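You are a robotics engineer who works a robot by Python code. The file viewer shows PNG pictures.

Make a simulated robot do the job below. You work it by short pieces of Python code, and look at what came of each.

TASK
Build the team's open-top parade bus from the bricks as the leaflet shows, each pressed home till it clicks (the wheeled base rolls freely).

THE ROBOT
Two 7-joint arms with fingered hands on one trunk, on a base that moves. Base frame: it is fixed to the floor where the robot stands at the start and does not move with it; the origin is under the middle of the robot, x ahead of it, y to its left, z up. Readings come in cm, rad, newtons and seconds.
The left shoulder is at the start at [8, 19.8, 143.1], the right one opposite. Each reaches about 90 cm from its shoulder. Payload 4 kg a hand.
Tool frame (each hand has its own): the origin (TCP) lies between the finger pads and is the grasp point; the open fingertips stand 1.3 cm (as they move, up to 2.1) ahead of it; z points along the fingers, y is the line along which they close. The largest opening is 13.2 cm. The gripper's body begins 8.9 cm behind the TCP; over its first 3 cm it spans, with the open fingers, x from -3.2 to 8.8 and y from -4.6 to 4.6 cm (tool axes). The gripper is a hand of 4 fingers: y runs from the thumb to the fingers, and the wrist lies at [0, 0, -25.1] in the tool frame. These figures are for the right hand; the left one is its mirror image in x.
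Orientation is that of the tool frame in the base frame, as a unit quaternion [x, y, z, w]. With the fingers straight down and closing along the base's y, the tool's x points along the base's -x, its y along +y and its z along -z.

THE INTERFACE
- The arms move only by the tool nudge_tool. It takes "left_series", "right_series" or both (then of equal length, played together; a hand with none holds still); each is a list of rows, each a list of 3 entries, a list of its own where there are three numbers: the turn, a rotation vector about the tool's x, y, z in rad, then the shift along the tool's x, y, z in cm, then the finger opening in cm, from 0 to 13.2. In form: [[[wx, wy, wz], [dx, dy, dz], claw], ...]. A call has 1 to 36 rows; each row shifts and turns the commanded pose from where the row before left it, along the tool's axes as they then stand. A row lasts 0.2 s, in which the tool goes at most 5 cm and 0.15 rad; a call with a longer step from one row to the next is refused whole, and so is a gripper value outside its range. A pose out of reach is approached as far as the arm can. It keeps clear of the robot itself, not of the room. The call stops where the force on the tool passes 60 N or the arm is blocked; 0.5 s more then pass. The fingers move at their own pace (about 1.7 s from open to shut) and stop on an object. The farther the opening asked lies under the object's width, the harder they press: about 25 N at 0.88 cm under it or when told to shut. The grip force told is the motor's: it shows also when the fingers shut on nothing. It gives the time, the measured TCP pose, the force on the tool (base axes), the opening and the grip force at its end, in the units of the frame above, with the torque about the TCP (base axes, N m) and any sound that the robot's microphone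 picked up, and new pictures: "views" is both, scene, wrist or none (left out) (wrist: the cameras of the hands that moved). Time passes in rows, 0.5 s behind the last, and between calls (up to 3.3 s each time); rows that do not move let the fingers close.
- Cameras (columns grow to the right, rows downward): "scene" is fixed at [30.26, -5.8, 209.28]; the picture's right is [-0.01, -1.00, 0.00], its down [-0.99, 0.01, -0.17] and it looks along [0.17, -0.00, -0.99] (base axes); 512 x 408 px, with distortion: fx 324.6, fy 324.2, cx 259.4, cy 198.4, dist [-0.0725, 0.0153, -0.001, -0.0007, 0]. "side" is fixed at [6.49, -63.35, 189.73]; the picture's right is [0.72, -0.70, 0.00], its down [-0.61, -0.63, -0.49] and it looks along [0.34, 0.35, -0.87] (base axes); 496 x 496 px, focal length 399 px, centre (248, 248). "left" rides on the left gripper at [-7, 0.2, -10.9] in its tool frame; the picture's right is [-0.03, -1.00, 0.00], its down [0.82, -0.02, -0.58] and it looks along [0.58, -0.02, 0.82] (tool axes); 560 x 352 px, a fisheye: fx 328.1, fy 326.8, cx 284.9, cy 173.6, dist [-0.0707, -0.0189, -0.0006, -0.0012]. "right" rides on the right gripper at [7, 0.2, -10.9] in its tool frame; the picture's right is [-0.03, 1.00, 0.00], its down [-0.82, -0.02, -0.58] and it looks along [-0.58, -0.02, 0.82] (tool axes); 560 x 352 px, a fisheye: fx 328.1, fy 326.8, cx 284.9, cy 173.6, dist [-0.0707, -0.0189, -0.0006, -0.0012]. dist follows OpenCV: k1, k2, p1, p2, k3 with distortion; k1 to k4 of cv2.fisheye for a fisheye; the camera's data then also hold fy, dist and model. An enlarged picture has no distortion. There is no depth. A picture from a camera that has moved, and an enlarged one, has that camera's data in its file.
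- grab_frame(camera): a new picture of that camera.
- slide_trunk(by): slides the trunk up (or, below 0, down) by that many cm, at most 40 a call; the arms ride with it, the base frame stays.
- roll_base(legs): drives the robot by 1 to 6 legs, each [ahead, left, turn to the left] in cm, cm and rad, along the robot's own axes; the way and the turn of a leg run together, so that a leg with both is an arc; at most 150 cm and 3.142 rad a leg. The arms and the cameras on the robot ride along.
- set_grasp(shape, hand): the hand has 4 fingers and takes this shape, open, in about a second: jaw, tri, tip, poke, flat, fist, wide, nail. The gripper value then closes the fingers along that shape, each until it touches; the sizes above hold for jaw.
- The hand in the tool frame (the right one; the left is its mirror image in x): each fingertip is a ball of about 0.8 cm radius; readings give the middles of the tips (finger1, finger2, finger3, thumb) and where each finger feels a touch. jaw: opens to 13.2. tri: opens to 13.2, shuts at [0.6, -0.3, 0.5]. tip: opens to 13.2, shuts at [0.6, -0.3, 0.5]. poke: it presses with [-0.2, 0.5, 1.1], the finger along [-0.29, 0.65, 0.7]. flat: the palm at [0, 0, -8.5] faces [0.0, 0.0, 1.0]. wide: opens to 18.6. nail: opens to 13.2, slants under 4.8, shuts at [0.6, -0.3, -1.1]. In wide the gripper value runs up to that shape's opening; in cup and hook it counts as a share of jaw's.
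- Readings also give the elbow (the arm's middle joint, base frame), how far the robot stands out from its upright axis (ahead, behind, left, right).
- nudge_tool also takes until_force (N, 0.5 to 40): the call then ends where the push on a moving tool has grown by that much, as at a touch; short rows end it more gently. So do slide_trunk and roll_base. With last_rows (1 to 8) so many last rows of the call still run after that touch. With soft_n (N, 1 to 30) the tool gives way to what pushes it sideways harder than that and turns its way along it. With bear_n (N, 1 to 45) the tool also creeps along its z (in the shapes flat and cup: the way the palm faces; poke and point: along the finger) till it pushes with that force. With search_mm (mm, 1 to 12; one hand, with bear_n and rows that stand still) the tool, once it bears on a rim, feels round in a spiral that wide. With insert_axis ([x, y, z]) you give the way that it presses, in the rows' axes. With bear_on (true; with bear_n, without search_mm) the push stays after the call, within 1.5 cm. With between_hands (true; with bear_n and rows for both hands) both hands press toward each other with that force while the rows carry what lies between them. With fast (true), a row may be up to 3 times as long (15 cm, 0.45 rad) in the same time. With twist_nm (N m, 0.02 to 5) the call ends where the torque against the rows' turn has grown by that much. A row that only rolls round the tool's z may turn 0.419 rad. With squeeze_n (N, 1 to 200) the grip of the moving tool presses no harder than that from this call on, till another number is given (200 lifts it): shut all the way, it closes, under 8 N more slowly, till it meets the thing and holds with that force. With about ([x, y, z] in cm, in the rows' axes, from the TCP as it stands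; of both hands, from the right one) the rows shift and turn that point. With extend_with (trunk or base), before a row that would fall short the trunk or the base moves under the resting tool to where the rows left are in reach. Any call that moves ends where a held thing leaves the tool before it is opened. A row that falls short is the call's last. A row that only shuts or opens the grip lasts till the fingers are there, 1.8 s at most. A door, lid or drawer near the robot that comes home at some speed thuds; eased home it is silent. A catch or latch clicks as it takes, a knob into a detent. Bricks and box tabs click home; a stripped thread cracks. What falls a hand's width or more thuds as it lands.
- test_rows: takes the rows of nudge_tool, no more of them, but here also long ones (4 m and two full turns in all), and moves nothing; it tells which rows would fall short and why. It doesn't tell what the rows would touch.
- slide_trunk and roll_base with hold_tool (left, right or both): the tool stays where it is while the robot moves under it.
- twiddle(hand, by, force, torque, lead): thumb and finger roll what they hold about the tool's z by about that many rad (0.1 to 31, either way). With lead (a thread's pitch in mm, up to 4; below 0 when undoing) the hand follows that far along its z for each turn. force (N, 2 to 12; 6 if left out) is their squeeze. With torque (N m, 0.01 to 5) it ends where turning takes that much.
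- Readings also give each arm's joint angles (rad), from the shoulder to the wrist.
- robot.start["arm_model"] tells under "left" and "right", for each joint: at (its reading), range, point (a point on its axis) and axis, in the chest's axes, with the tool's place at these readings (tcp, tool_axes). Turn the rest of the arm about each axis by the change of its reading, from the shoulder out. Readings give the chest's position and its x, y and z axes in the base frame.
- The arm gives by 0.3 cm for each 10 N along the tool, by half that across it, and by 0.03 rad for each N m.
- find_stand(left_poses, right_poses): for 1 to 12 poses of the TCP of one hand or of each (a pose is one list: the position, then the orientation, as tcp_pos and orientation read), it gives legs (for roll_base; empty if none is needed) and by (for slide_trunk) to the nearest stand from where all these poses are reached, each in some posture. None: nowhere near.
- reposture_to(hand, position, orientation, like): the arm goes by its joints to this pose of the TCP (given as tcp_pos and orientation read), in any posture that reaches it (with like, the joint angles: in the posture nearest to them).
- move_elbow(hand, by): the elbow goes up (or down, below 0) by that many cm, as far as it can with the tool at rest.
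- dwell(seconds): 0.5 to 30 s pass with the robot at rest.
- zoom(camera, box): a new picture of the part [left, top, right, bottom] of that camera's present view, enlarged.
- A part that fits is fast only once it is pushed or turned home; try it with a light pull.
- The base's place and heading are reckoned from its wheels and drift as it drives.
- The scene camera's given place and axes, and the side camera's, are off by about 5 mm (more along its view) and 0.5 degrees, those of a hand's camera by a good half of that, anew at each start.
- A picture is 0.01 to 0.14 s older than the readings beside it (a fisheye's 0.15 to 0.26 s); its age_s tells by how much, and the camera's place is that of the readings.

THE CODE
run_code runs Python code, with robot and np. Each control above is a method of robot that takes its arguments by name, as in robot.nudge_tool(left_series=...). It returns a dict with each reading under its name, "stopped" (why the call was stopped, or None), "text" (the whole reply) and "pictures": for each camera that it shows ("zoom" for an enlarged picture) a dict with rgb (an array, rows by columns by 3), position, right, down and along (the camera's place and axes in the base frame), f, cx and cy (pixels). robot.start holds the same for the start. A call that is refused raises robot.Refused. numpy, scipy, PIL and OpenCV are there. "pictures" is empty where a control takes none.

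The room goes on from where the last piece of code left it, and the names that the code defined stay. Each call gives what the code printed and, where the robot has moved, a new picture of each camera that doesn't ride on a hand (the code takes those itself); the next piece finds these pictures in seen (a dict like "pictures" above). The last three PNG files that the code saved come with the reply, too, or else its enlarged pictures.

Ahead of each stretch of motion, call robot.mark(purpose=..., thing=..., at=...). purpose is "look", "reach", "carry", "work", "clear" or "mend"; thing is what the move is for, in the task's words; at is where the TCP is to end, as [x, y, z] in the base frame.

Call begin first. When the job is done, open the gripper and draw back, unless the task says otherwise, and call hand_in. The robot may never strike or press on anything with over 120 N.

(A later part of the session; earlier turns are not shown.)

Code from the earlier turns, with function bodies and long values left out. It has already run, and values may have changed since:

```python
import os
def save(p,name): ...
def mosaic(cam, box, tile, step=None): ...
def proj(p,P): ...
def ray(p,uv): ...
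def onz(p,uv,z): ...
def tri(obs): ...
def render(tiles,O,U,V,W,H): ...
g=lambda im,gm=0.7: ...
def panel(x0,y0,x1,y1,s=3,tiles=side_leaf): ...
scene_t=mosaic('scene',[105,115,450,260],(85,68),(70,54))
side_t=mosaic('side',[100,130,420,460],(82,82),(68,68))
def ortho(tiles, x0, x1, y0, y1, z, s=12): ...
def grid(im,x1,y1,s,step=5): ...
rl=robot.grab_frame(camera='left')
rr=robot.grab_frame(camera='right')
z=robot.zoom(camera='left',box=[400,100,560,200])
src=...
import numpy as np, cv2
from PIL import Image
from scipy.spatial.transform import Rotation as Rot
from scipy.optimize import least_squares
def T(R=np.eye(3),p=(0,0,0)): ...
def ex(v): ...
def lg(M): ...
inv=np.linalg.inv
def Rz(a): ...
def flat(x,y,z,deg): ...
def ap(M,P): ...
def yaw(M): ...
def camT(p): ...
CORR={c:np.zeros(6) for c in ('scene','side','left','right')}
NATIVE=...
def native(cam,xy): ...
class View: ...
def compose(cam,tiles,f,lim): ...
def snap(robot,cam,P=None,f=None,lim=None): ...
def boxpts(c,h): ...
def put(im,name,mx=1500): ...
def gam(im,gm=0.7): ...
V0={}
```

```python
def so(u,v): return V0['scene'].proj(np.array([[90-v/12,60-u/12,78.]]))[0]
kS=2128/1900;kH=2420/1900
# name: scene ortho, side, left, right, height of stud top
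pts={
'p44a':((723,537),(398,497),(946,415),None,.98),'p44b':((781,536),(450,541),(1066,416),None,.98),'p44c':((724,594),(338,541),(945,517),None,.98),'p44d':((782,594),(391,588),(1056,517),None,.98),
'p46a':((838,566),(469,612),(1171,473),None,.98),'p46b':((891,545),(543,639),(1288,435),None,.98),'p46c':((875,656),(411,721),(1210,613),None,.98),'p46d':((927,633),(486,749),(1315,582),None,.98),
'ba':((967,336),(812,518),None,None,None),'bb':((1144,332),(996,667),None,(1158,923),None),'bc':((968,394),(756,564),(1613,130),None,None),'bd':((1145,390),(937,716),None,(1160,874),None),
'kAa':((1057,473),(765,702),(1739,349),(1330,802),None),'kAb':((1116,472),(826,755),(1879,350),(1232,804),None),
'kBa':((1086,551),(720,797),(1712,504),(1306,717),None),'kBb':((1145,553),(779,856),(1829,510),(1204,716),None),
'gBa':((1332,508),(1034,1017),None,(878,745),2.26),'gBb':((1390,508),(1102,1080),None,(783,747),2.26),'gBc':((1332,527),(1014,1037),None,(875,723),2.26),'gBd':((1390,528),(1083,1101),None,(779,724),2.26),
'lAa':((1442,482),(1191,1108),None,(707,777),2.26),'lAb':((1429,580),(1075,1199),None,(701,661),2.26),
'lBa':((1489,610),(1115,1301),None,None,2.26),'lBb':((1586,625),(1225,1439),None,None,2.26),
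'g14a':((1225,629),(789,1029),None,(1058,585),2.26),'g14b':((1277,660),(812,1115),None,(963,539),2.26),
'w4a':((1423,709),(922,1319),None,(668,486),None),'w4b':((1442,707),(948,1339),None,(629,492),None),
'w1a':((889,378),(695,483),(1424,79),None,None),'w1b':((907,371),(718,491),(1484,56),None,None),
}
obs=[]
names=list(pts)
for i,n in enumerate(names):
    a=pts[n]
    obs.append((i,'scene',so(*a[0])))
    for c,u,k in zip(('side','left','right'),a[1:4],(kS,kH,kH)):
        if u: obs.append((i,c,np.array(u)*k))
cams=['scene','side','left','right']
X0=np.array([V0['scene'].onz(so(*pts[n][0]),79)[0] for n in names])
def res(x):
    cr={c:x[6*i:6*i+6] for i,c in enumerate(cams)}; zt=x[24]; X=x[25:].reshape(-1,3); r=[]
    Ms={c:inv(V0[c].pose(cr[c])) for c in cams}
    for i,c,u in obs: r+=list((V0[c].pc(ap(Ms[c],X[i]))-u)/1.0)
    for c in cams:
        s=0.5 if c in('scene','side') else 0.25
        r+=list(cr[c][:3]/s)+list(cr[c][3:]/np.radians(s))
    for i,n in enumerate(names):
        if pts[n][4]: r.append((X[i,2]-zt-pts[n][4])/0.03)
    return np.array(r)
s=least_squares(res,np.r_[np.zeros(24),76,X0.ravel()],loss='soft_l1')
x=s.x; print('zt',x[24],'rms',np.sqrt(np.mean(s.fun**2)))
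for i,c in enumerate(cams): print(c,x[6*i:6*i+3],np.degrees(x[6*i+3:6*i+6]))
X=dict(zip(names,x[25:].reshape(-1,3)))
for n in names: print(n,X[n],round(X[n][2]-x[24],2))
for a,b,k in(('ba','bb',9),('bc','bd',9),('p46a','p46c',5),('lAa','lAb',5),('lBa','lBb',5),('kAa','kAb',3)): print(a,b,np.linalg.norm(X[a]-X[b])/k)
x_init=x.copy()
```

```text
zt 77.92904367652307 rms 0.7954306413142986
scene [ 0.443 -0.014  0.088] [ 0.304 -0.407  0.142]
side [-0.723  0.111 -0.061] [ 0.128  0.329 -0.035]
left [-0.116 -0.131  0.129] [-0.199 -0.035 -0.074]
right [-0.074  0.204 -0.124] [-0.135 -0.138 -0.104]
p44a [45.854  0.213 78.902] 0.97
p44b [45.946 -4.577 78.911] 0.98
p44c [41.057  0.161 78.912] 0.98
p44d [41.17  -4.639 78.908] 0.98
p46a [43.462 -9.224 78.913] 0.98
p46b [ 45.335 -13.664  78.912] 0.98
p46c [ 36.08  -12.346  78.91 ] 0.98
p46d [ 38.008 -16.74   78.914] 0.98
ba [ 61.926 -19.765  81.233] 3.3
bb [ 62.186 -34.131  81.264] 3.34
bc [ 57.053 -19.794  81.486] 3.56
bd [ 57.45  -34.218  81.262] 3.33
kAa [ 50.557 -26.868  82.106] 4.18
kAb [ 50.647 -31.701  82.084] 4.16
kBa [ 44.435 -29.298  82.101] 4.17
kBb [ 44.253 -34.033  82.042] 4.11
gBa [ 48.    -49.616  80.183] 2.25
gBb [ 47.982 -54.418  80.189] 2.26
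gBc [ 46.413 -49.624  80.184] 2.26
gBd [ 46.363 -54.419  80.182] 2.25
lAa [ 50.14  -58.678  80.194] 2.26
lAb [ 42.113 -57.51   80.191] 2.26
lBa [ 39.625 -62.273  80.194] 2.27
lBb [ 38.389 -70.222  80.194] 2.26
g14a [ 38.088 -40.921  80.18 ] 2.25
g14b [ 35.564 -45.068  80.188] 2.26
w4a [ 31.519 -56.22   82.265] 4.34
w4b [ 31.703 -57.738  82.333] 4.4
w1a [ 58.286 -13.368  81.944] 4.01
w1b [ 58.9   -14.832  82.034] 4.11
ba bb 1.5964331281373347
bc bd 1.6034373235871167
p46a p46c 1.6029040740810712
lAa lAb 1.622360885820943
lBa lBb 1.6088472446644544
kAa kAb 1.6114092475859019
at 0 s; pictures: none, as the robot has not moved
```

```python
src2=r'''
DIM=dict(ro=0.48,ri=0.31,sh=0.34,gap=0.02)
class Brick:
    def __init__(s,nx,ny,h,kind='box'):
        s.nx,s.ny,s.h,s.kind=nx,ny,h,kind; s.build()
    def build(s):
        nx,ny,h=s.nx,s.ny,s.h; a=nx*.8-DIM['gap'];b=ny*.8-DIM['gap']; s.a,s.b=a,b
        s.studs=np.array([[(i-(nx-1)/2)*1.6,(j-(ny-1)/2)*1.6] for i in range(nx) for j in range(ny) if not(s.kind=='slope' and j==1)])
        P=[];Tn=[];K=[]
        n=20 if len(s.studs)<10 else 12
        t=(np.arange(n)+.5)*2*np.pi/n
        for c in s.studs:
            for k,r in enumerate((DIM['ro'],DIM['ri'])):
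                P.append(np.c_[c[0]+r*np.cos(t),c[1]+r*np.sin(t),np.full(n,h+DIM['sh'])]);Tn.append(np.c_[-np.sin(t),np.cos(t),0*t]);K.append(np.full(n,k))
        def seg(p,q,k):
            p=np.array(p,float);q=np.array(q,float);L=np.linalg.norm(q-p);m=max(2,int(L/0.16));u=(np.arange(m)+.5)/m
            P.append(p+u[:,None]*(q-p));Tn.append(np.tile((q-p)/L,(m,1)));K.append(np.full(m,k))
        z0=h-0.64 if s.kind=='base' else 0; s.z0=z0
        if s.kind=='round':
            t=(np.arange(60)+.5)*2*np.pi/60
            for z,k in((h,2),(0,4)):
                P.append(np.c_[a*np.cos(t),a*np.sin(t),np.full(60,z)]);Tn.append(np.c_[-np.sin(t),np.cos(t),0*t]);K.append(np.full(60,k))
        elif s.kind=='slope':
            pr=[(-b,0),(-b,h),(0,h),(b,0.34),(b,0)]
            for i,(y,z) in enumerate(pr):
                seg((-a,y,z),(a,y,z),4 if z==0 else 2); y2,z2=pr[(i+1)%5]
                for x in(-a,a): seg((x,y,z),(x,y2,z2),4 if z+z2==0 else 2)
        else:
            cs=[(-a,-b),(a,-b),(a,b),(-a,b)]
            for i in range(4):
                p,q=cs[i],cs[(i+1)%4]; seg((*p,h),(*q,h),2)
                if s.kind!='base': seg((*p,0),(*q,0),4); seg((*p,0),(*p,h),3)
        s.P=np.vstack(P);s.Tn=np.vstack(Tn);s.K=np.concatenate(K)
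    def hit(s,o,P,e=0.03,studs=True):
        # o,P in local frame: is the segment blocked by this brick?
        d=P-o; out=np.zeros(len(P),bool)
        def cyl(c,r,za,zb):
            dz=np.where(np.abs(d[:,2])<1e-9,1e-9,d[:,2]); t1=(za-o[2])/dz;t2=(zb-o[2])/dz
            lo=np.maximum(np.minimum(t1,t2),0);hi=np.minimum(np.maximum(t1,t2),1)
            tc=np.clip(((c-o[:2])*d[:,:2]).sum(1)/((d[:,:2]**2).sum(1)+1e-12),lo,hi)
            return (lo<hi)&(np.linalg.norm(o[:2]+tc[:,None]*d[:,:2]-c,axis=1)<r)
        if s.kind=='round': out|=cyl(np.zeros(2),s.a-e,e,s.h-e)
        else:
            pl=[((1,0,0),s.a-e),((-1,0,0),s.a-e),((0,1,0),s.b-e),((0,-1,0),s.b-e),((0,0,1),s.h-e),((0,0,-1),-s.z0-e)]
            if s.kind=='slope': pl.append(((0,.707,.707),.707*s.h-e))
            lo=np.zeros(len(P));hi=np.ones(len(P))
            for n,c in pl:
                n=np.array(n,float);dn=d@n;dn=np.where(np.abs(dn)<1e-9,1e-9,dn);t=(c-o@n)/dn
                hi=np.where(dn>0,np.minimum(hi,t),hi);lo=np.where(dn<0,np.maximum(lo,t),lo)
            out|=lo<hi
        if studs:
            for c in s.studs: out|=cyl(c,DIM['ro']+0.06,s.h,s.h+DIM['sh']-0.02)&(P[:,2]<s.h+DIM['sh']-0.01)
        return out
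def caphit(o,P,A,B,r):
    out=np.zeros(len(P),bool);d=P-o;L=np.linalg.norm(d,axis=1);u=d/L[:,None]
    for k in np.linspace(0,1,max(2,int(np.linalg.norm(B-A)/0.5))):
        c=A+k*(B-A);t=np.clip(u@(c-o),0,L); out|=(np.linalg.norm(o+t[:,None]*u-c,axis=1)<r)
    return out
def visible(v,B,M,occ=()):
    o=v.pose()[:3,3];Pw=ap(M,B.P); ok=~B.hit(ap(inv(M),o),B.P)
    for B2,M2 in occ:
        if np.linalg.norm(M2[:3,3]-M[:3,3])>16: continue
        Mi=inv(M2); ok&=~B2.hit(ap(Mi,o),ap(Mi,Pw),e=-0.04,studs=len(B2.studs)<10)
    for A,Bb,r in getattr(v,'caps',()): ok&=~caphit(o,Pw,A,Bb,r)
    Q=ap(inv(v.pose()),Pw);uv=v.pc(Q);H,W=v.valid.shape
    ok&=(Q[:,2]>2)&(uv[:,0]>6)&(uv[:,0]<W-7)&(uv[:,1]>6)&(uv[:,1]<H-7)
    ok[ok]&=v.valid[uv[ok,1].astype(int),uv[ok,0].astype(int)]
    for poly in getattr(v,'masks',()):
        ok&=np.array([cv2.pointPolygonTest(np.array(poly,np.float32),(float(a),float(b)),False)<0 for a,b in uv])
    return ok
def samp(im,uv):
    sh=uv.shape[:-1];uv=uv.reshape(-1,2).astype(np.float32);n=len(uv);m=-(-n//1000)*1000
    uv=np.vstack([uv,np.zeros((m-n,2),np.float32)]).reshape(-1,1000,2)
    return cv2.remap(im,uv[...,0],uv[...,1],cv2.INTER_LINEAR,borderMode=cv2.BORDER_REPLICATE).reshape(-1,3)[:n].reshape(*sh,3)
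def geom(v,M,P,Tn):
    C=inv(v.pose())@M;Q=ap(C,P);uv=v.pc(Q);t=v.pc(ap(C,P+0.01*Tn))-uv;t/=np.linalg.norm(t,axis=1)[:,None]+1e-12
    return uv,np.c_[-t[:,1],t[:,0]],v.f/np.median(Q[:,2]),C
def score(v,M,P,Tn,sig):
    uv,n,sc,C=geom(v,M,P,Tn); im=v.sm(sig); k=max(sig,1)
    return np.mean(np.sqrt(np.linalg.norm(samp(im,uv+k*n)-samp(im,uv-k*n),axis=-1)+1))
def coarse(v,B,M,occ=(),rng=0.5,step=0.06,yaws=(0,),zs=(0,)):
    ok=visible(v,B,M,occ)&(B.K<3)
    if ok.sum()<10: return M,0
    idx=np.where(ok)[0];idx=idx[::max(1,len(idx)//250)]
    P,Tn=B.P[idx],B.Tn[idx];best=(-1,None)
    g=np.arange(-rng,rng+1e-6,step);D=np.array([[a,b,z] for a in g for b in g for z in zs])
    for yw in yaws:
        M1=M@flat(0,0,0,yw);uv,n,sc,C=geom(v,M1,P,Tn);sig=max(0.7,0.03*sc);im=v.sm(sig);k=max(sig,1)
        U=v.pc(ap(C,P[None]+D[:,None]))
        S=np.sqrt(np.linalg.norm(samp(im,U+k*n)-samp(im,U-k*n),axis=-1)+1).mean(1);i=S.argmax()
        if S[i]>best[0]: best=(S[i],M1@T(p=D[i]))
    return best[1],best[0]
def measure(v,B,M,occ=(),rng=0.07,kinds=(0,1,2,3,4),thr=2.0):
    ok=visible(v,B,M,occ)&np.isin(B.K,kinds)
    if ok.sum()<12: return None
    P,Tn,K=B.P[ok],B.Tn[ok],B.K[ok];uv,n,sc,C=geom(v,M,P,Tn)
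    sig=max(0.6,0.012*sc);im=v.sm(sig);R=max(rng*sc,1.3);s=np.linspace(-R,R,21);k=max(sig*.7,.6)
    U=uv[:,None]+s[None,:,None]*n[:,None];t=np.c_[n[:,1],-n[:,0]][:,None]*0.025*sc
    G=np.linalg.norm(sum(samp(im,U+k*n[:,None]+j*t)-samp(im,U-k*n[:,None]+j*t) for j in(-1,0,1))/3,axis=-1)
    pk=np.zeros_like(G,bool);pk[:,1:-1]=(G[:,1:-1]>=G[:,:-2])&(G[:,1:-1]>G[:,2:])
    i=(G*pk*np.exp(-0.5*(s/R*1.2)**2)).argmax(1);ar=np.arange(len(i));good=pk[ar,i]&(G[ar,i]>thr);i=np.clip(i,1,19)
    a,b,c=G[ar,i-1],G[ar,i],G[ar,i+1];off=s[i]+(s[1]-s[0])*np.clip(0.5*(a-c)/(a-2*b+c-1e-9),-1,1)
    if good.sum()<10: return None
    w=np.clip(b/12,0.15,1)*np.array([1,1,1,.8,.5])[K]
    P,uv,n,off,w,K=P[good],uv[good],n[good],off[good],w[good],K[good]
    J=np.zeros((len(P),6))
    for j in range(6):
        e=np.zeros(6);e[j]=1e-4;J[:,j]=((v.pc(ap(C@ex(e),P))-uv)*n).sum(1)/1e-4
    s0=max(0.45,0.010*sc);x=np.zeros(6);Pr=np.diag([1/.3]*3+[1/.05]*3)
    for it in range(8):
        r=(J@x-off)/s0;ww=w/(1+(r/(1.5*(3 if it<2 else 1)))**2);A=J*np.sqrt(ww)[:,None]/s0;y=off*np.sqrt(ww)/s0
        x=np.linalg.solve(A.T@A+Pr@Pr,A.T@y)
    ne=ww.sum();k=np.sqrt(min(1,40/ne));Qm,Rm=np.linalg.qr(A*k)
    return dict(C=C,Ci=inv(C),R=Rm,y=Qm.T@(y*k),n=ne,tot=int(ok.sum()),rms=np.sqrt((ww*(J@x-off)**2).sum()/ne)/sc,off=off,nrm=n,uv=uv,K=K,sc=sc,ww=ww,P=P,res=(off-J@x)/sc)
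def mres(m,Tc,M): return m['R']@lg(m['Ci']@inv(Tc)@M)-m['y']
def draw(v,items,occ=(),crop=True,pad=40,size=900,gm=0.7):
    uvs=[]
    for B,M in items:
        ok=visible(v,B,M,[o for o in list(occ)+list(items) if o[1] is not M]);uvs.append(v.proj(ap(M,B.P[ok])))
    al=np.vstack([v.proj(ap(M,B.P)) for B,M in items]);H,W=v.valid.shape
    x0,y0,x1,y1=(max(0,int(al[:,0].min())-pad),max(0,int(al[:,1].min())-pad),min(W,int(al[:,0].max())+pad),min(H,int(al[:,1].max())+pad)) if crop else (0,0,W,H)
    k=size/max(x1-x0,y1-y0);im=cv2.resize(gam(v.img[y0:y1,x0:x1],gm),None,fx=k,fy=k,interpolation=cv2.INTER_CUBIC if k>1 else cv2.INTER_AREA)
    for i,uv in enumerate(uvs):
        for u in uv: cv2.circle(im,tuple(int(round(q*16)) for q in (u-[x0,y0]+.5)*k-.5),16,[(255,0,255),(0,255,255),(255,255,0)][i%3],-1,cv2.LINE_AA,4)
    return im
def cat(ims,ax=1):
    m=max(i.shape[1-ax] for i in ims)
    return np.concatenate([np.pad(i,((0,m-i.shape[0]),(0,4),(0,0)) if ax else ((0,4),(0,m-i.shape[1]),(0,0))) for i in ims],ax)
'''
open('vis2.py','w').write(src2); exec(src2)
for i,c in enumerate(cams): CORR[c]=x_init[6*i:6*i+6].copy()
ZT=x_init[24]
BK=dict(base=Brick(10,4,2.96,'base'),gA=Brick(4,2,1.92),gB=Brick(4,2,1.92),lA=Brick(6,1,1.92),lB=Brick(6,1,1.92),kA=Brick(4,1,3.84),kB=Brick(4,1,3.84),
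 w1=Brick(2,1,3.84),w2=Brick(2,1,3.84),w3=Brick(2,1,3.84),w4=Brick(2,1,3.84),p44=Brick(4,4,.64),p46=Brick(6,4,.64),g14=Brick(4,1,1.92),slope=Brick(4,2,1.92,'slope'),
 blk=Brick(2,2,.64),blue=Brick(2,2,1.92),red=Brick(2,2,1.92),org=Brick(2,2,1.92,'round'),brn=Brick(2,2,1.92,'round'),tan=Brick(2,2,1.92,'round'))
# first and last stud of the row with the lowest local y (local x from first to last)
ini=dict(base=((968,394),(1145,390)),gA=((1022,629),(1074,655)),gB=((1332,527),(1390,528)),lA=((1429,580),(1442,482)),lB=((1489,610),(1586,625)),kA=((1057,473),(1116,472)),kB=((1086,551),(1145,553)),
 w1=((889,378),(907,371)),w2=((1191,579),(1208,569)),w3=((1524,522),(1542,529)),w4=((1423,709),(1442,707)),p44=((724,594),(782,594)),p46=((927,633),(891,545)),g14=((1225,629),(1277,660)),slope=((985,561),(1044,562)),
 blk=((1262,457),(1280,449)),blue=((103,383),(122,378)),red=((1159,693),(1179,693)),org=((1220,104),(1239,100)),brn=((1193,485),(1212,487)),tan=((1646,698),(1664,693)))
CORRsave={k:v.copy() for k,v in CORR.items()}
PO={}
for n,(a,b) in ini.items():
    B=BK[n]; CORR['scene']=np.zeros(6); ua,ub=so(*a),so(*b); CORR['scene']=CORRsave['scene']
    A_,B_=V0['scene'].onz([ua,ub],ZT+B.h+.34); d=B_-A_; yw=np.degrees(np.arctan2(d[1],d[0]))
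    M=flat(*((A_+B_)/2)[:2],ZT,yw)@T(p=[0,(B.ny-1)*.8,0])
    M,s=coarse(V0['scene'],B,M,rng=0.24,step=0.04,yaws=np.arange(-8,9,1) if B.nx==2 else np.arange(-2,2.1,.5))
    PO[n]=M; print(n,M[:3,3],round(yaw(M),1),round(s,2))
put(draw(V0['scene'],[(BK[n],PO[n]) for n in PO if n!='blue'],size=1900),'a.png',1900)
```

```text
base [ 59.695 -27.043  77.929] -88.9 8.28
gA [ 37.864 -26.84   77.929] -118.2 7.81
gB [ 47.197 -52.109  77.929] -90.1 8.11
lA [ 46.126 -58.168  77.929] -8.7 7.98
lB [ 38.974 -66.353  77.929] -98.9 8.09
kA [ 50.56  -29.153  77.929] -88.7 6.33
kB [ 44.336 -31.719  77.929] -94.1 6.69
w1 [ 58.634 -14.077  77.929] -65.9 7.82
w2 [ 42.491 -38.361  77.929] -62.6 8.23
w3 [ 46.236 -65.061  77.929] -117.5 8.41
w4 [ 31.662 -57.056  77.929] -82.1 8.11
p44 [43.518 -2.192 77.929] -89.1 8.52
p46 [ 40.751 -12.99   77.929] 23.1 8.7
g14 [ 36.792 -43.029  77.929] -121.0 7.82
slope [ 44.436 -23.691  77.929] -92.6 7.57
blk [ 53.537 -44.626  77.929] -65.1 6.43
blue [59.461 50.681 77.929] -74.4 6.59
red [ 33.656 -36.359  77.929] -84.1 7.49
org [ 81.997 -41.266  77.929] -86.3 6.49
brn [ 50.622 -39.139  77.929] -96.2 7.3
tan [ 33.293 -75.722  77.929] -66.5 8.06
at 0 s; pictures: a.png
```

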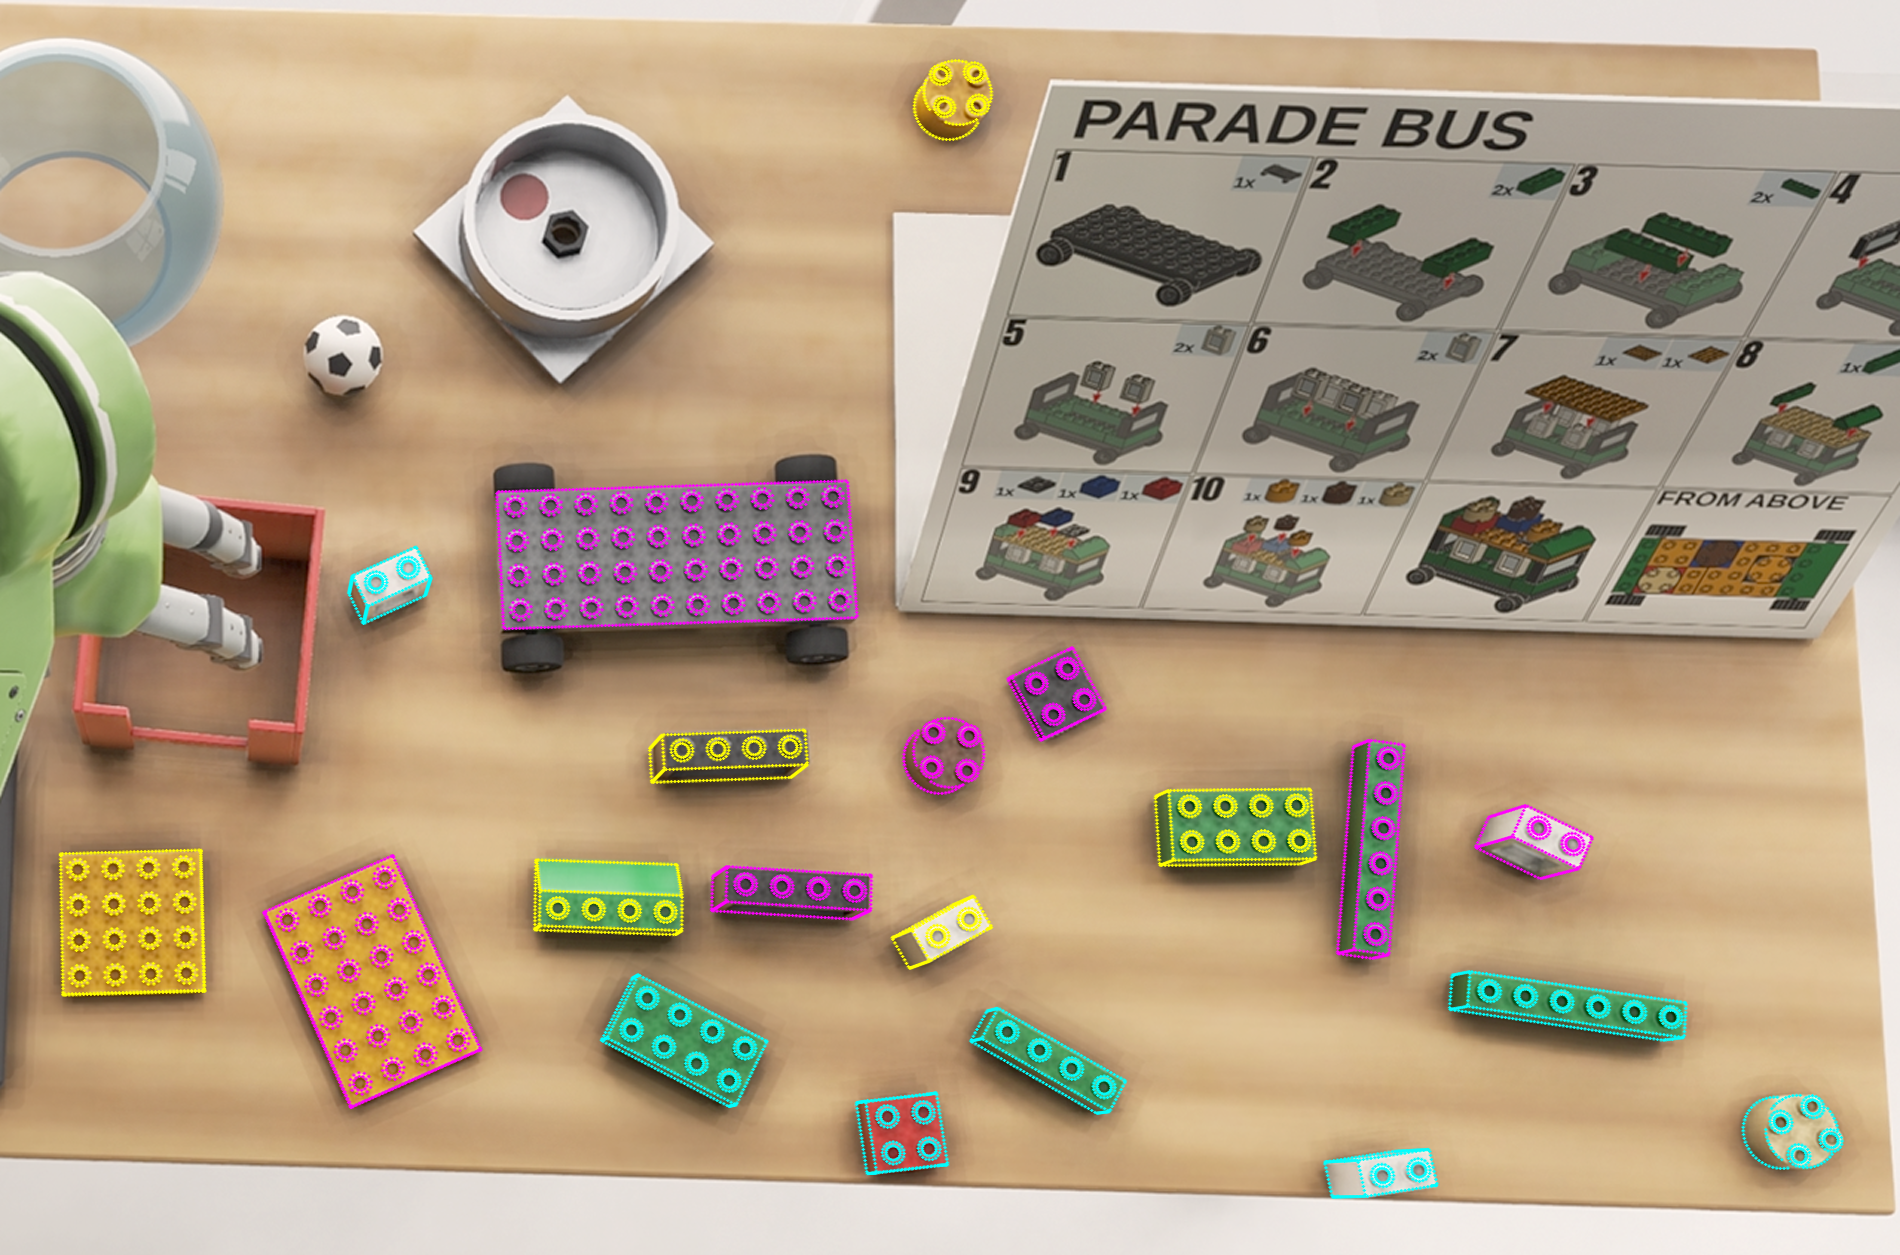

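```python
src3=r'''
from scipy.sparse import lil_matrix
def bundle(obs,objs,fixcorr=False,pn=(0.03,0.002),verbose=True,touch=()):
    """obs: (view,key,m); objs: key->dict(M,free) ; table objects have z=ZT"""
    global ZT
    cams=['scene','side','left','right'];vs=[]
    for v,k,m in obs:
        if v not in vs and v.cam in('left','right'): vs.append(v)
    keys=[k for k in objs if any(o[1]==k for o in obs)]
    iv={id(v):26+6*i for i,v in enumerate(vs)};n=26+6*len(vs);ik={}
    for k in keys: ik[k]=n;n+=3
    x=np.zeros(n)
    for i,c in enumerate(cams): x[6*i:6*i+6]=CORR[c]
    x[24]=ZT;x[25]=GL['dzb']
    for v in vs: x[iv[id(v)]:][:6]=v.d
    for k in keys: M=objs[k];x[ik[k]:][:3]=M[0,3],M[1,3],np.radians(yaw(M))
    def Mk(x,k):
        a=x[ik[k]:];return T(Rz(a[2]),[a[0],a[1],x[24]+(x[25] if k.startswith('base') else 0)])
    def f(x,v,k,m):
        ci=6*cams.index(v.cam);d=x[iv[id(v)]:][:6] if id(v) in iv else v.d
        return mres(m,v.pose(x[ci:ci+6],d),Mk(x,k))
    sp=np.full(n,1e3);x0=x.copy();x0[:24]=0
    sp[:12]=np.tile([.5]*3+[np.radians(.5)]*3,2);sp[12:24]=np.tile([.2]*3+[np.radians(.25)]*3,2)
    for v in vs: sp[iv[id(v)]:][:6]=[pn[0]]*3+[pn[1]]*3;x0[iv[id(v)]:][:6]=0
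    if 'zt' in GL: x0[24],sp[24]=GL['zt']
    for c,(mu,sg) in GL.get('prior',{}).items(): i=6*cams.index(c);x0[i:i+6]=mu;sp[i:i+6]=sg
    if fixcorr: x0[:26]=x[:26];sp[:26]=1e-5
    for it in range(5):
        H=np.diag(1/sp**2);gv=(x-x0)/sp**2;ch=[]
        for v,k,m in obs:
            ci=6*cams.index(v.cam);idx=list(range(ci,ci+6))+[24,25]+list(range(ik[k],ik[k]+3))+(list(range(iv[id(v)],iv[id(v)]+6)) if id(v) in iv else [])
            r=f(x,v,k,m);J=np.zeros((6,len(idx)))
            for j,i in enumerate(idx): xx=x.copy();xx[i]+=1e-5;J[:,j]=(f(xx,v,k,m)-r)/1e-5
            c=r@r;ch.append(c);w=1/(1+c/(20 if it>0 else 300))
            H[np.ix_(idx,idx)]+=w*J.T@J;gv[idx]+=w*J.T@r
        x-=np.linalg.solve(H,gv)
    sd=np.sqrt(np.diag(inv(H)))
    for i,c in enumerate(cams): CORR[c]=x[6*i:6*i+6].copy()
    ZT=x[24];GL['dzb']=x[25]
    for v in vs: v.d=x[iv[id(v)]:][:6].copy()
    for k in keys: objs[k]=Mk(x,k)
    if verbose:
        for i,c in enumerate(cams): print(c,x[6*i:6*i+3],np.degrees(x[6*i+3:6*i+6]),'sd',sd[6*i:6*i+3],np.degrees(sd[6*i+3:6*i+6]))
        print('ZT %.3f +-%.3f dzb %.3f'%(ZT,sd[24],x[25]),'chi med',np.median(ch).round(1),'bad',[(o[0].cam,o[1],int(c)) for o,c in zip(obs,ch) if c>40])
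    return ch
'''
open('vis3.py','w').write(src3); exec(src3)
GL=dict(dzb=0.)
pairs=[('scene',n) for n in PO]+[('side',n) for n in PO if n not in('gA','red','org','blue')]+[('left',n) for n in('p44','p46','base','kA','kB')]+[('right',n) for n in('w4','red','g14','lA','gB','blk','brn','w2','kA','kB','base')]
V0['right'].masks=[np.array([[1390,790],[1900,790],[1900,1140],[1300,1140]])*kH]
for rng in (0.12,0.08,0.06,0.05):
    OBS=[]
    for c,n in pairs:
        m=measure(V0[c],BK[n],PO[n],occ=[(BK[k],PO[k]) for k in PO if k!=n],rng=rng)
        if m: OBS.append((V0[c],n,m))
    ch=bundle(OBS,PO,verbose=rng<0.06)
for n in PO: print(n,PO[n][:3,3],round(yaw(PO[n]),2))
for c in cams:
    print(c,[ (k,np.round(np.median(np.concatenate([m['res'][m['K']==k] for v,n,m in OBS if v.cam==c])),3)) for k in range(5)])
put(draw(V0['right'],[(BK[n],PO[n]) for n in ('w4','red','g14','lA','gB','blk','brn','w2','kA','kB','base')],size=1800),'a.png',1900)
put(draw(V0['left'],[(BK[n],PO[n]) for n in('p44','p46','base','kA','kB')],size=1800),'b.png',1900)
```

```text
scene [ 0.246  0.211 -0.176] [ 0.431 -0.314  0.072] sd [0.154 0.178 0.14 ] [0.052 0.045 0.136]
side [-0.237  0.092 -0.566] [ 0.092  0.157 -0.001] sd [0.184 0.152 0.135] [0.037 0.072 0.121]
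left [-0.168 -0.304  0.137] [-0.2    0.084 -0.111] sd [0.147 0.141 0.138] [0.109 0.125 0.14 ]
right [-0.12   0.067 -0.191] [-0.208 -0.222 -0.008] sd [0.141 0.14  0.137] [0.106 0.124 0.14 ]
ZT 77.848 +-0.134 dzb -0.037 chi med 4.5 bad []
base [ 59.849 -27.112  77.812] -88.98
gA [ 37.912 -26.928  77.848] -117.93
gB [ 47.305 -52.259  77.848] -89.76
lA [ 46.23  -58.365  77.848] -8.57
lB [ 39.08  -66.553  77.848] -98.92
kA [ 50.733 -29.34   77.848] -89.28
kB [ 44.428 -31.799  77.848] -94.11
w1 [ 58.719 -14.108  77.848] -66.21
w2 [ 42.545 -38.469  77.848] -62.2
w3 [ 46.358 -65.26   77.848] -117.05
w4 [ 31.713 -57.254  77.848] -81.97
p44 [43.569 -2.214 77.848] -89.1
p46 [ 40.802 -13.034  77.848] 22.97
g14 [ 36.868 -43.15   77.848] -121.22
slope [ 44.513 -23.757  77.848] -92.86
blk [ 53.624 -44.783  77.848] -64.59
blue [59.482 50.792 77.848] -74.58
red [ 33.688 -36.469  77.848] -84.01
org [ 82.244 -41.381  77.848] -87.94
brn [ 50.702 -39.25   77.848] -96.17
tan [ 33.404 -76.002  77.848] -62.77
scene [(0, np.float64(-0.018)), (1, np.float64(-0.021)), (2, np.float64(0.007)), (3, np.float64(0.003)), (4, np.float64(-0.006))]
side [(0, np.float64(-0.016)), (1, np.float64(-0.018)), (2, np.float64(0.006)), (3, np.float64(0.0)), (4, np.float64(-0.004))]
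left [(0, np.float64(-0.011)), (1, np.float64(-0.017)), (2, np.float64(-0.003)), (3, np.float64(0.0)), (4, np.float64(0.004))]
right [(0, np.float64(0.003)), (1, np.float64(-0.002)), (2, np.float64(0.001)), (3, np.float64(-0.0)), (4, np.float64(-0.001))]
at 0 s; pictures: a.png, b.png
```

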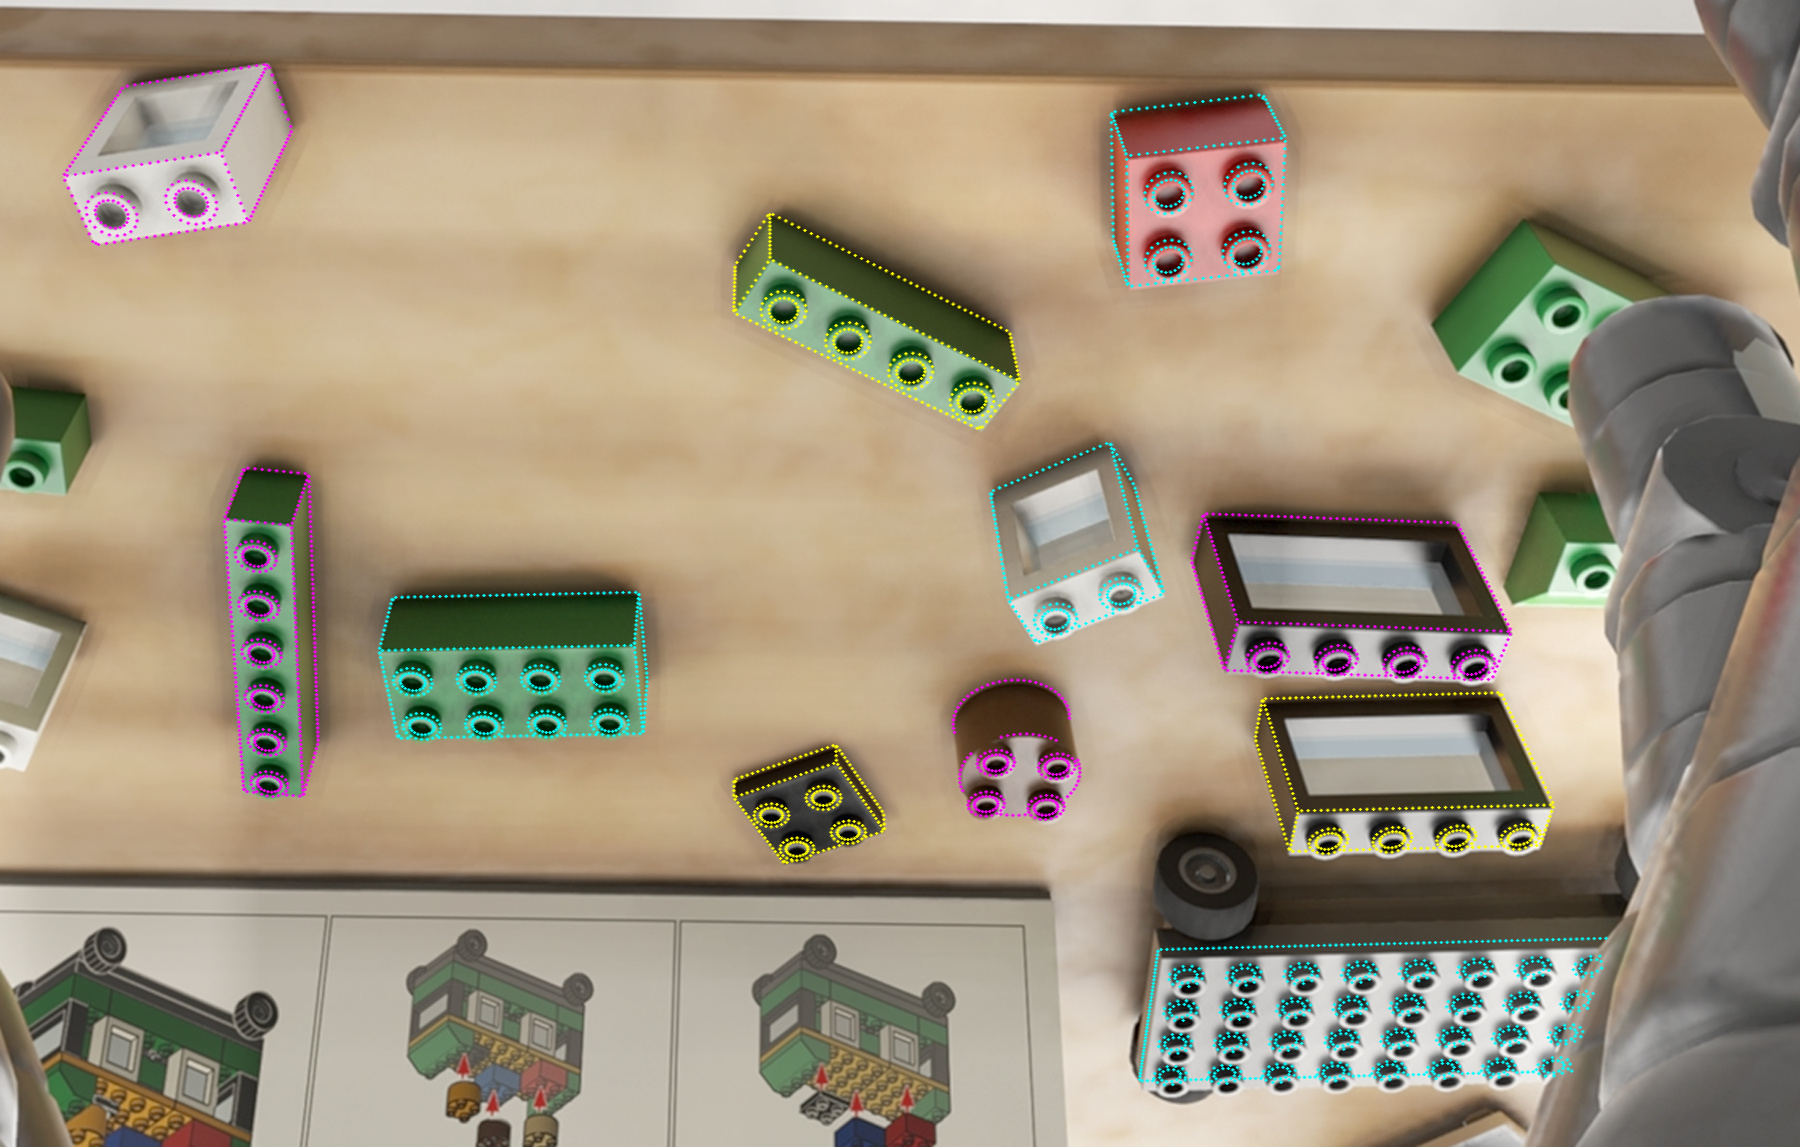

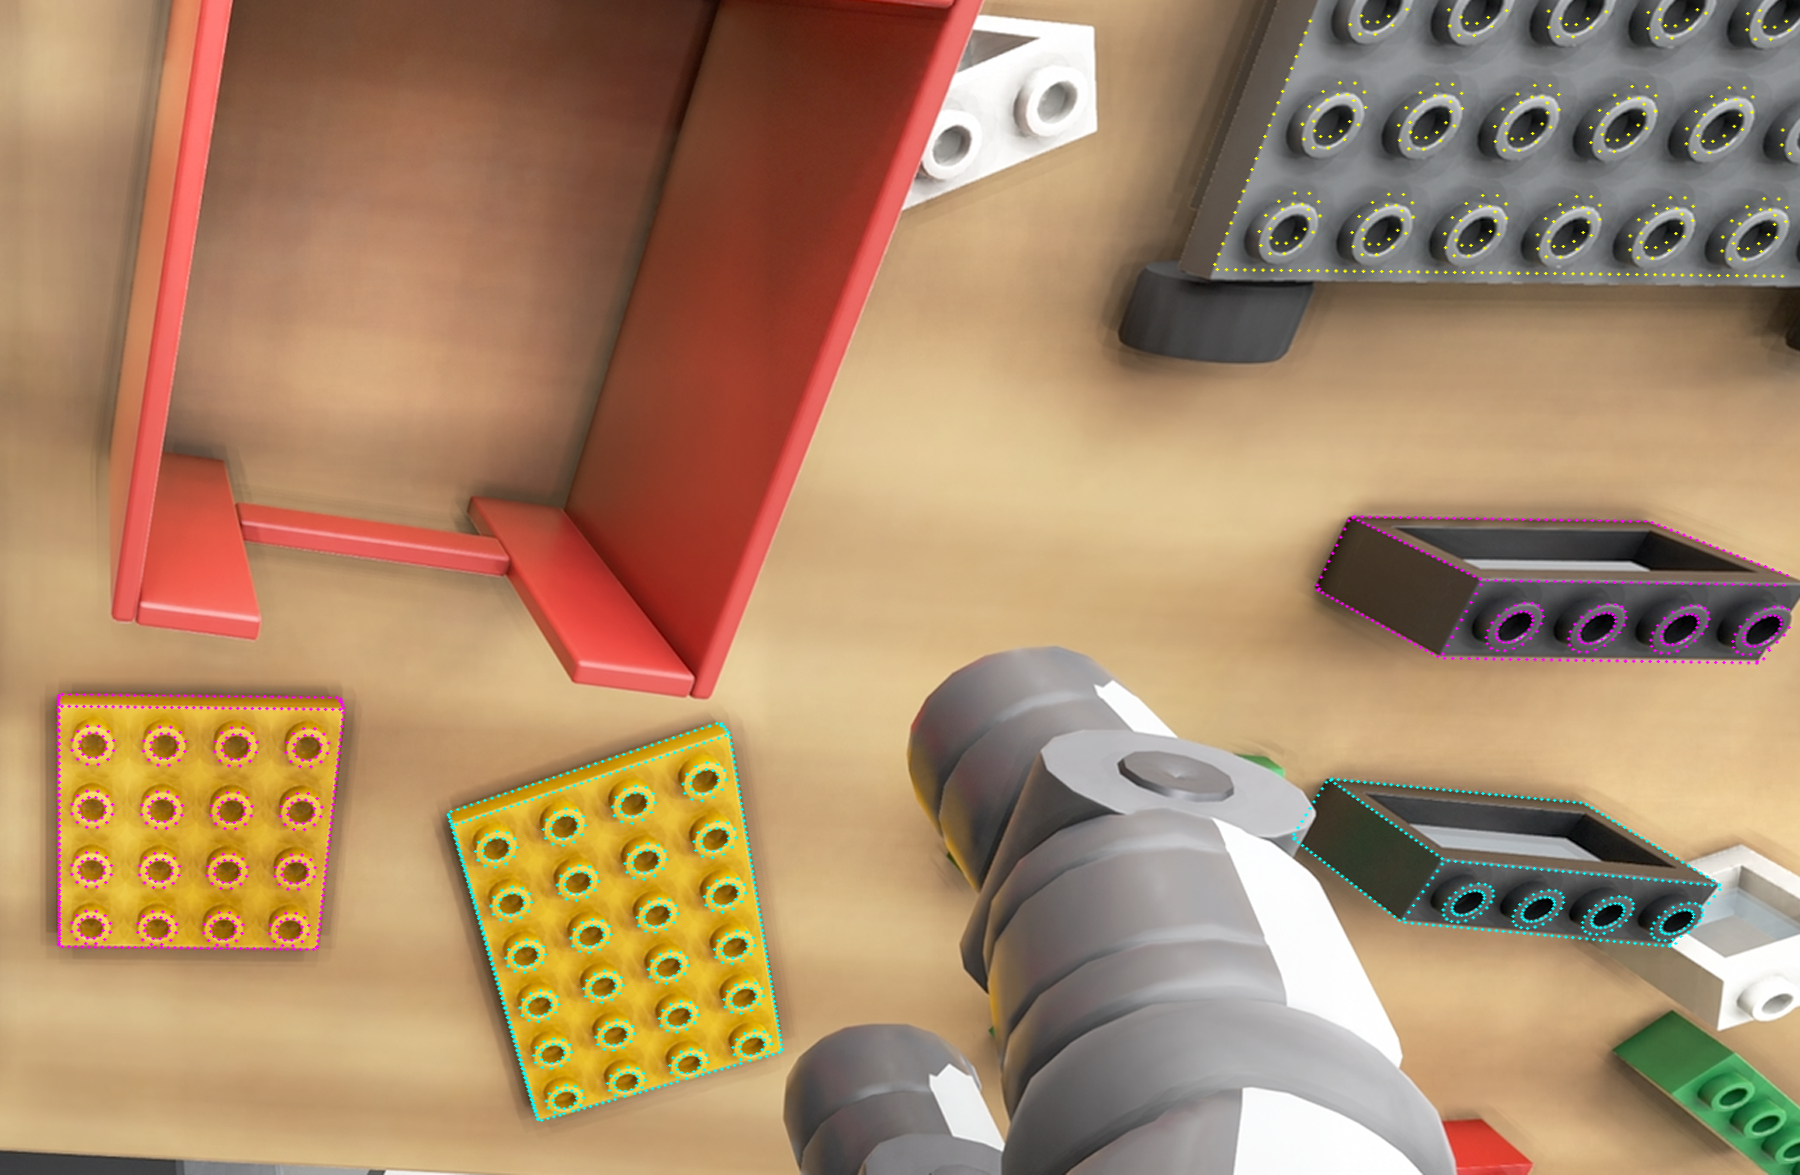

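```python
def fit1(v,B,M,occ=(),rngs=(0.12,0.08,0.05,0.04),pr=(0.5,0.05),kinds=(0,1,2,3,4)):
    M0=M.copy()
    for rng in rngs:
        m=measure(v,B,M,occ,rng,kinds)
        if m is None: return M,None
        W=np.diag(1/np.array([pr[0]]*3+[pr[1]]*3)); d0=lg(inv(M0)@M)
        x=np.linalg.lstsq(np.vstack([m['R'],W]),np.r_[m['y'],-W@d0],rcond=None)[0]; M=M@ex(x)
    return M,m
def rebuild():
    for B in BK.values(): B.build()
tests=[('right','gB'),('right','red'),('right','w4'),('right','g14'),('left','p44'),('left','kA'),('right','kB'),('side','gB'),('side','p46'),('side','lB')]
for sh in (0.32,0.36,0.40,0.44,0.48):
    DIM.update(sh=sh,ro=0.47,ri=0.30); rebuild(); out=[]
    for c,n in tests:
        M,m=fit1(V0[c],BK[n],PO[n]); out.append(m['n']/m['tot'])
    print(sh,np.round(out,2),np.mean(out).round(3))
```

```text
0.32 [0.4  0.44 0.58 0.6  0.72 0.59 0.48 0.74 0.73 0.75] 0.603
0.36 [0.59 0.7  0.66 0.66 0.73 0.59 0.58 0.76 0.75 0.78] 0.681
0.4 [0.65 0.72 0.69 0.68 0.76 0.63 0.68 0.77 0.76 0.79] 0.713
0.44 [0.66 0.69 0.66 0.68 0.75 0.71 0.7  0.76 0.76 0.79] 0.715
0.48 [0.61 0.66 0.58 0.66 0.71 0.7  0.64 0.72 0.73 0.77] 0.678
at 0 s; pictures: none, as the robot has not moved
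```

```python
DIM.update(sh=0.42,ro=0.47,ri=0.30); rebuild()
for dz in np.arange(-0.1,0.5,0.05):
    M=PO['base'].copy(); M[2,3]=ZT+dz
    o=V0['scene'].pose()[:3,3]; top=PO['base'][:3,3]+[0,0,3.3]; M[:2,3]+=(o-top)[:2]/(o-top)[2]*(dz+0.037)
    B=BK['base']; print(round(dz,2),[round(score(V0[c],M,B.P[visible(V0[c],B,M)],B.Tn[visible(V0[c],B,M)],1.0),2) for c in cams])
```

```text
-0.1 [np.float32(6.79), np.float32(7.23), np.float32(4.77), np.float32(6.31)]
-0.05 [np.float32(6.81), np.float32(7.19), np.float32(4.67), np.float32(6.14)]
0.0 [np.float32(6.83), np.float32(7.22), np.float32(4.73), np.float32(5.78)]
0.05 [np.float32(6.85), np.float32(7.14), np.float32(4.78), np.float32(6.08)]
0.1 [np.float32(6.87), np.float32(7.23), np.float32(4.52), np.float32(6.51)]
0.15 [np.float32(6.88), np.float32(7.59), np.float32(3.96), np.float32(6.93)]
0.2 [np.float32(6.9), np.float32(7.74), np.float32(4.1), np.float32(7.66)]
0.25 [np.float32(6.91), np.float32(7.55), np.float32(4.41), np.float32(7.91)]
0.3 [np.float32(6.92), np.float32(7.03), np.float32(4.95), np.float32(8.57)]
0.35 [np.float32(6.93), np.float32(6.29), np.float32(4.65), np.float32(8.62)]
0.4 [np.float32(6.94), np.float32(5.31), np.float32(4.27), np.float32(7.11)]
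0.45 [np.float32(6.95), np.float32(4.89), np.float32(3.8), np.float32(6.1)]
at 0 s; pictures: none, as the robot has not moved
```

```python
BK['base']=Brick(10,4,3.2,'base'); GL['dzb']=0.
PO['base'][:3,3]+=[-0.07,0.05,0.037]
for rng in (0.14,0.12,0.1,0.08,0.06,0.05,0.05):
    OBS=[]
    for c,n in pairs:
        m=measure(V0[c],BK[n],PO[n],occ=[(BK[k],PO[k]) for k in PO if k!=n],rng=rng)
        if m: OBS.append((V0[c],n,m))
    ch=bundle(OBS,PO,verbose=False)
ch=bundle(OBS,PO)
for n in PO: print(n,PO[n][:3,3],round(yaw(PO[n]),2))
for c in cams:
    print(c,[ (k,float(np.round(np.median(np.concatenate([m['res'][m['K']==k] for v,n,m in OBS if v.cam==c])),3))) for k in range(5)])
put(cat([draw(V0[c],[(BK['base'],PO['base'])],size=600,pad=60) for c in('side','left','right')]),'a.png',1900)
def tri2(obs):
    A=np.zeros((3,3));b=np.zeros(3)
    for v,uv in obs:
        o,d=v.ray(uv);d=d[0]/np.linalg.norm(d[0]);M=np.eye(3)-np.outer(d,d);A+=M;b+=M@o
    X=np.linalg.solve(A,b);return X,[(v.proj(X)-uv).round(1) for v,uv in obs]
def so2(u,v):
    c=CORR['scene'];CORR['scene']=np.zeros(6);r=so(u,v);CORR['scene']=c;return r
for nm,a,b in (('leafTL',(1282,90),(1256,367)),('leafBL',(1179,395),(980,776)),('leafBR',(1680,417),(1572,1328)),('red far right top',(860,337),(693,391)),('red near right top',(845,458),(563,466)),('ball',(872,247),(803,375))):
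    print(nm,tri2([(V0['scene'],so2(*a)),(V0['side'],np.array(b)*kS)]))
for nm,a in (('foot corner',(1188,168)),('table NR',(1697,731)),('table FR',(1720,75)),('table NL',(47,666))): print(nm,V0['scene'].onz(so2(*a),ZT))
for nm,u in (('legR',(690,155)),('legL',(1772,182))): print(nm,V0['right'].onz(np.array(u)*kH,0))
print('wheel',V0['right'].onz(np.array([1175,823])*kH,ZT+1.4))
```

```text
scene [ 0.21  -0.169 -0.005] [ 0.268 -0.303  0.13 ] sd [0.152 0.176 0.139] [0.05  0.043 0.136]
side [-0.219 -0.039 -0.428] [0.037 0.139 0.076] sd [0.184 0.151 0.135] [0.036 0.072 0.121]
left [-0.121 -0.133  0.105] [ 0.045 -0.02  -0.104] sd [0.147 0.141 0.138] [0.109 0.125 0.14 ]
right [-0.093  0.035 -0.092] [-0.144 -0.205 -0.082] sd [0.141 0.14  0.137] [0.106 0.124 0.14 ]
ZT 77.785 +-0.134 dzb 0.001 chi med 3.6 bad []
base [ 59.719 -27.025  77.786] -89.01
gA [ 37.918 -26.881  77.785] -117.99
gB [ 47.275 -52.197  77.785] -89.81
lA [ 46.198 -58.292  77.785] -8.55
lB [ 39.046 -66.469  77.785] -98.97
kA [ 50.731 -29.333  77.785] -89.34
kB [ 44.433 -31.744  77.785] -94.15
w1 [ 58.716 -14.093  77.785] -66.19
w2 [ 42.544 -38.412  77.785] -62.29
w3 [ 46.32  -65.185  77.785] -117.07
w4 [ 31.684 -57.181  77.785] -81.78
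p44 [43.587 -2.19  77.785] -89.18
p46 [ 40.827 -13.     77.785] 22.86
g14 [ 36.846 -43.091  77.785] -121.26
slope [ 44.519 -23.718  77.785] -92.88
blk [ 53.581 -44.721  77.785] -64.49
blue [59.534 50.71  77.785] -74.59
red [ 33.71  -36.421  77.785] -83.91
org [ 82.143 -41.336  77.785] -87.93
brn [ 50.676 -39.192  77.785] -96.26
tan [ 33.362 -75.905  77.785] -62.8
scene [(0, -0.008), (1, -0.012), (2, 0.005), (3, 0.004), (4, -0.004)]
side [(0, -0.008), (1, -0.014), (2, 0.005), (3, -0.0), (4, -0.002)]
left [(0, -0.007), (1, -0.011), (2, 0.003), (3, 0.002), (4, -0.007)]
right [(0, 0.0), (1, -0.021), (2, 0.004), (3, 0.001), (4, 0.001)]
leafTL (array([ 72.662, -38.315, 104.175]), [array([-0.6,  1. ]), array([ 1.3, -0.6])])
leafBL (array([ 57.802, -37.761,  77.948]), [array([-0.2,  0.4]), array([ 0.6, -0.2])])
leafBR (array([ 56.003, -79.573,  77.742]), [array([ 0.7, -1. ]), array([-1.8,  0.5])])
red far right top (array([ 60.625, -10.865,  86.599]), [array([ 0.1, -0.2]), array([-0.2,  0.1])])
red near right top (array([51.121, -9.677, 87.141]), [array([ 0.3, -0.6]), array([-0.7,  0.3])])
ball (array([ 69.301, -12.073,  81.198]), [array([ 0.2, -0.4]), array([-0.4,  0.2])])
foot corner [[ 76.838 -38.616  77.785]]
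table NR [[ 29.766 -80.798  77.785]]
table FR [[ 84.459 -82.931  77.785]]
table NL [[35.391 56.887 77.785]]
legR [[ 33.419 -76.452   0.   ]]
legL [[39.526 51.651 -0.   ]]
wheel [[ 55.478 -33.502  79.185]]
at 0 s; pictures: a.png
```

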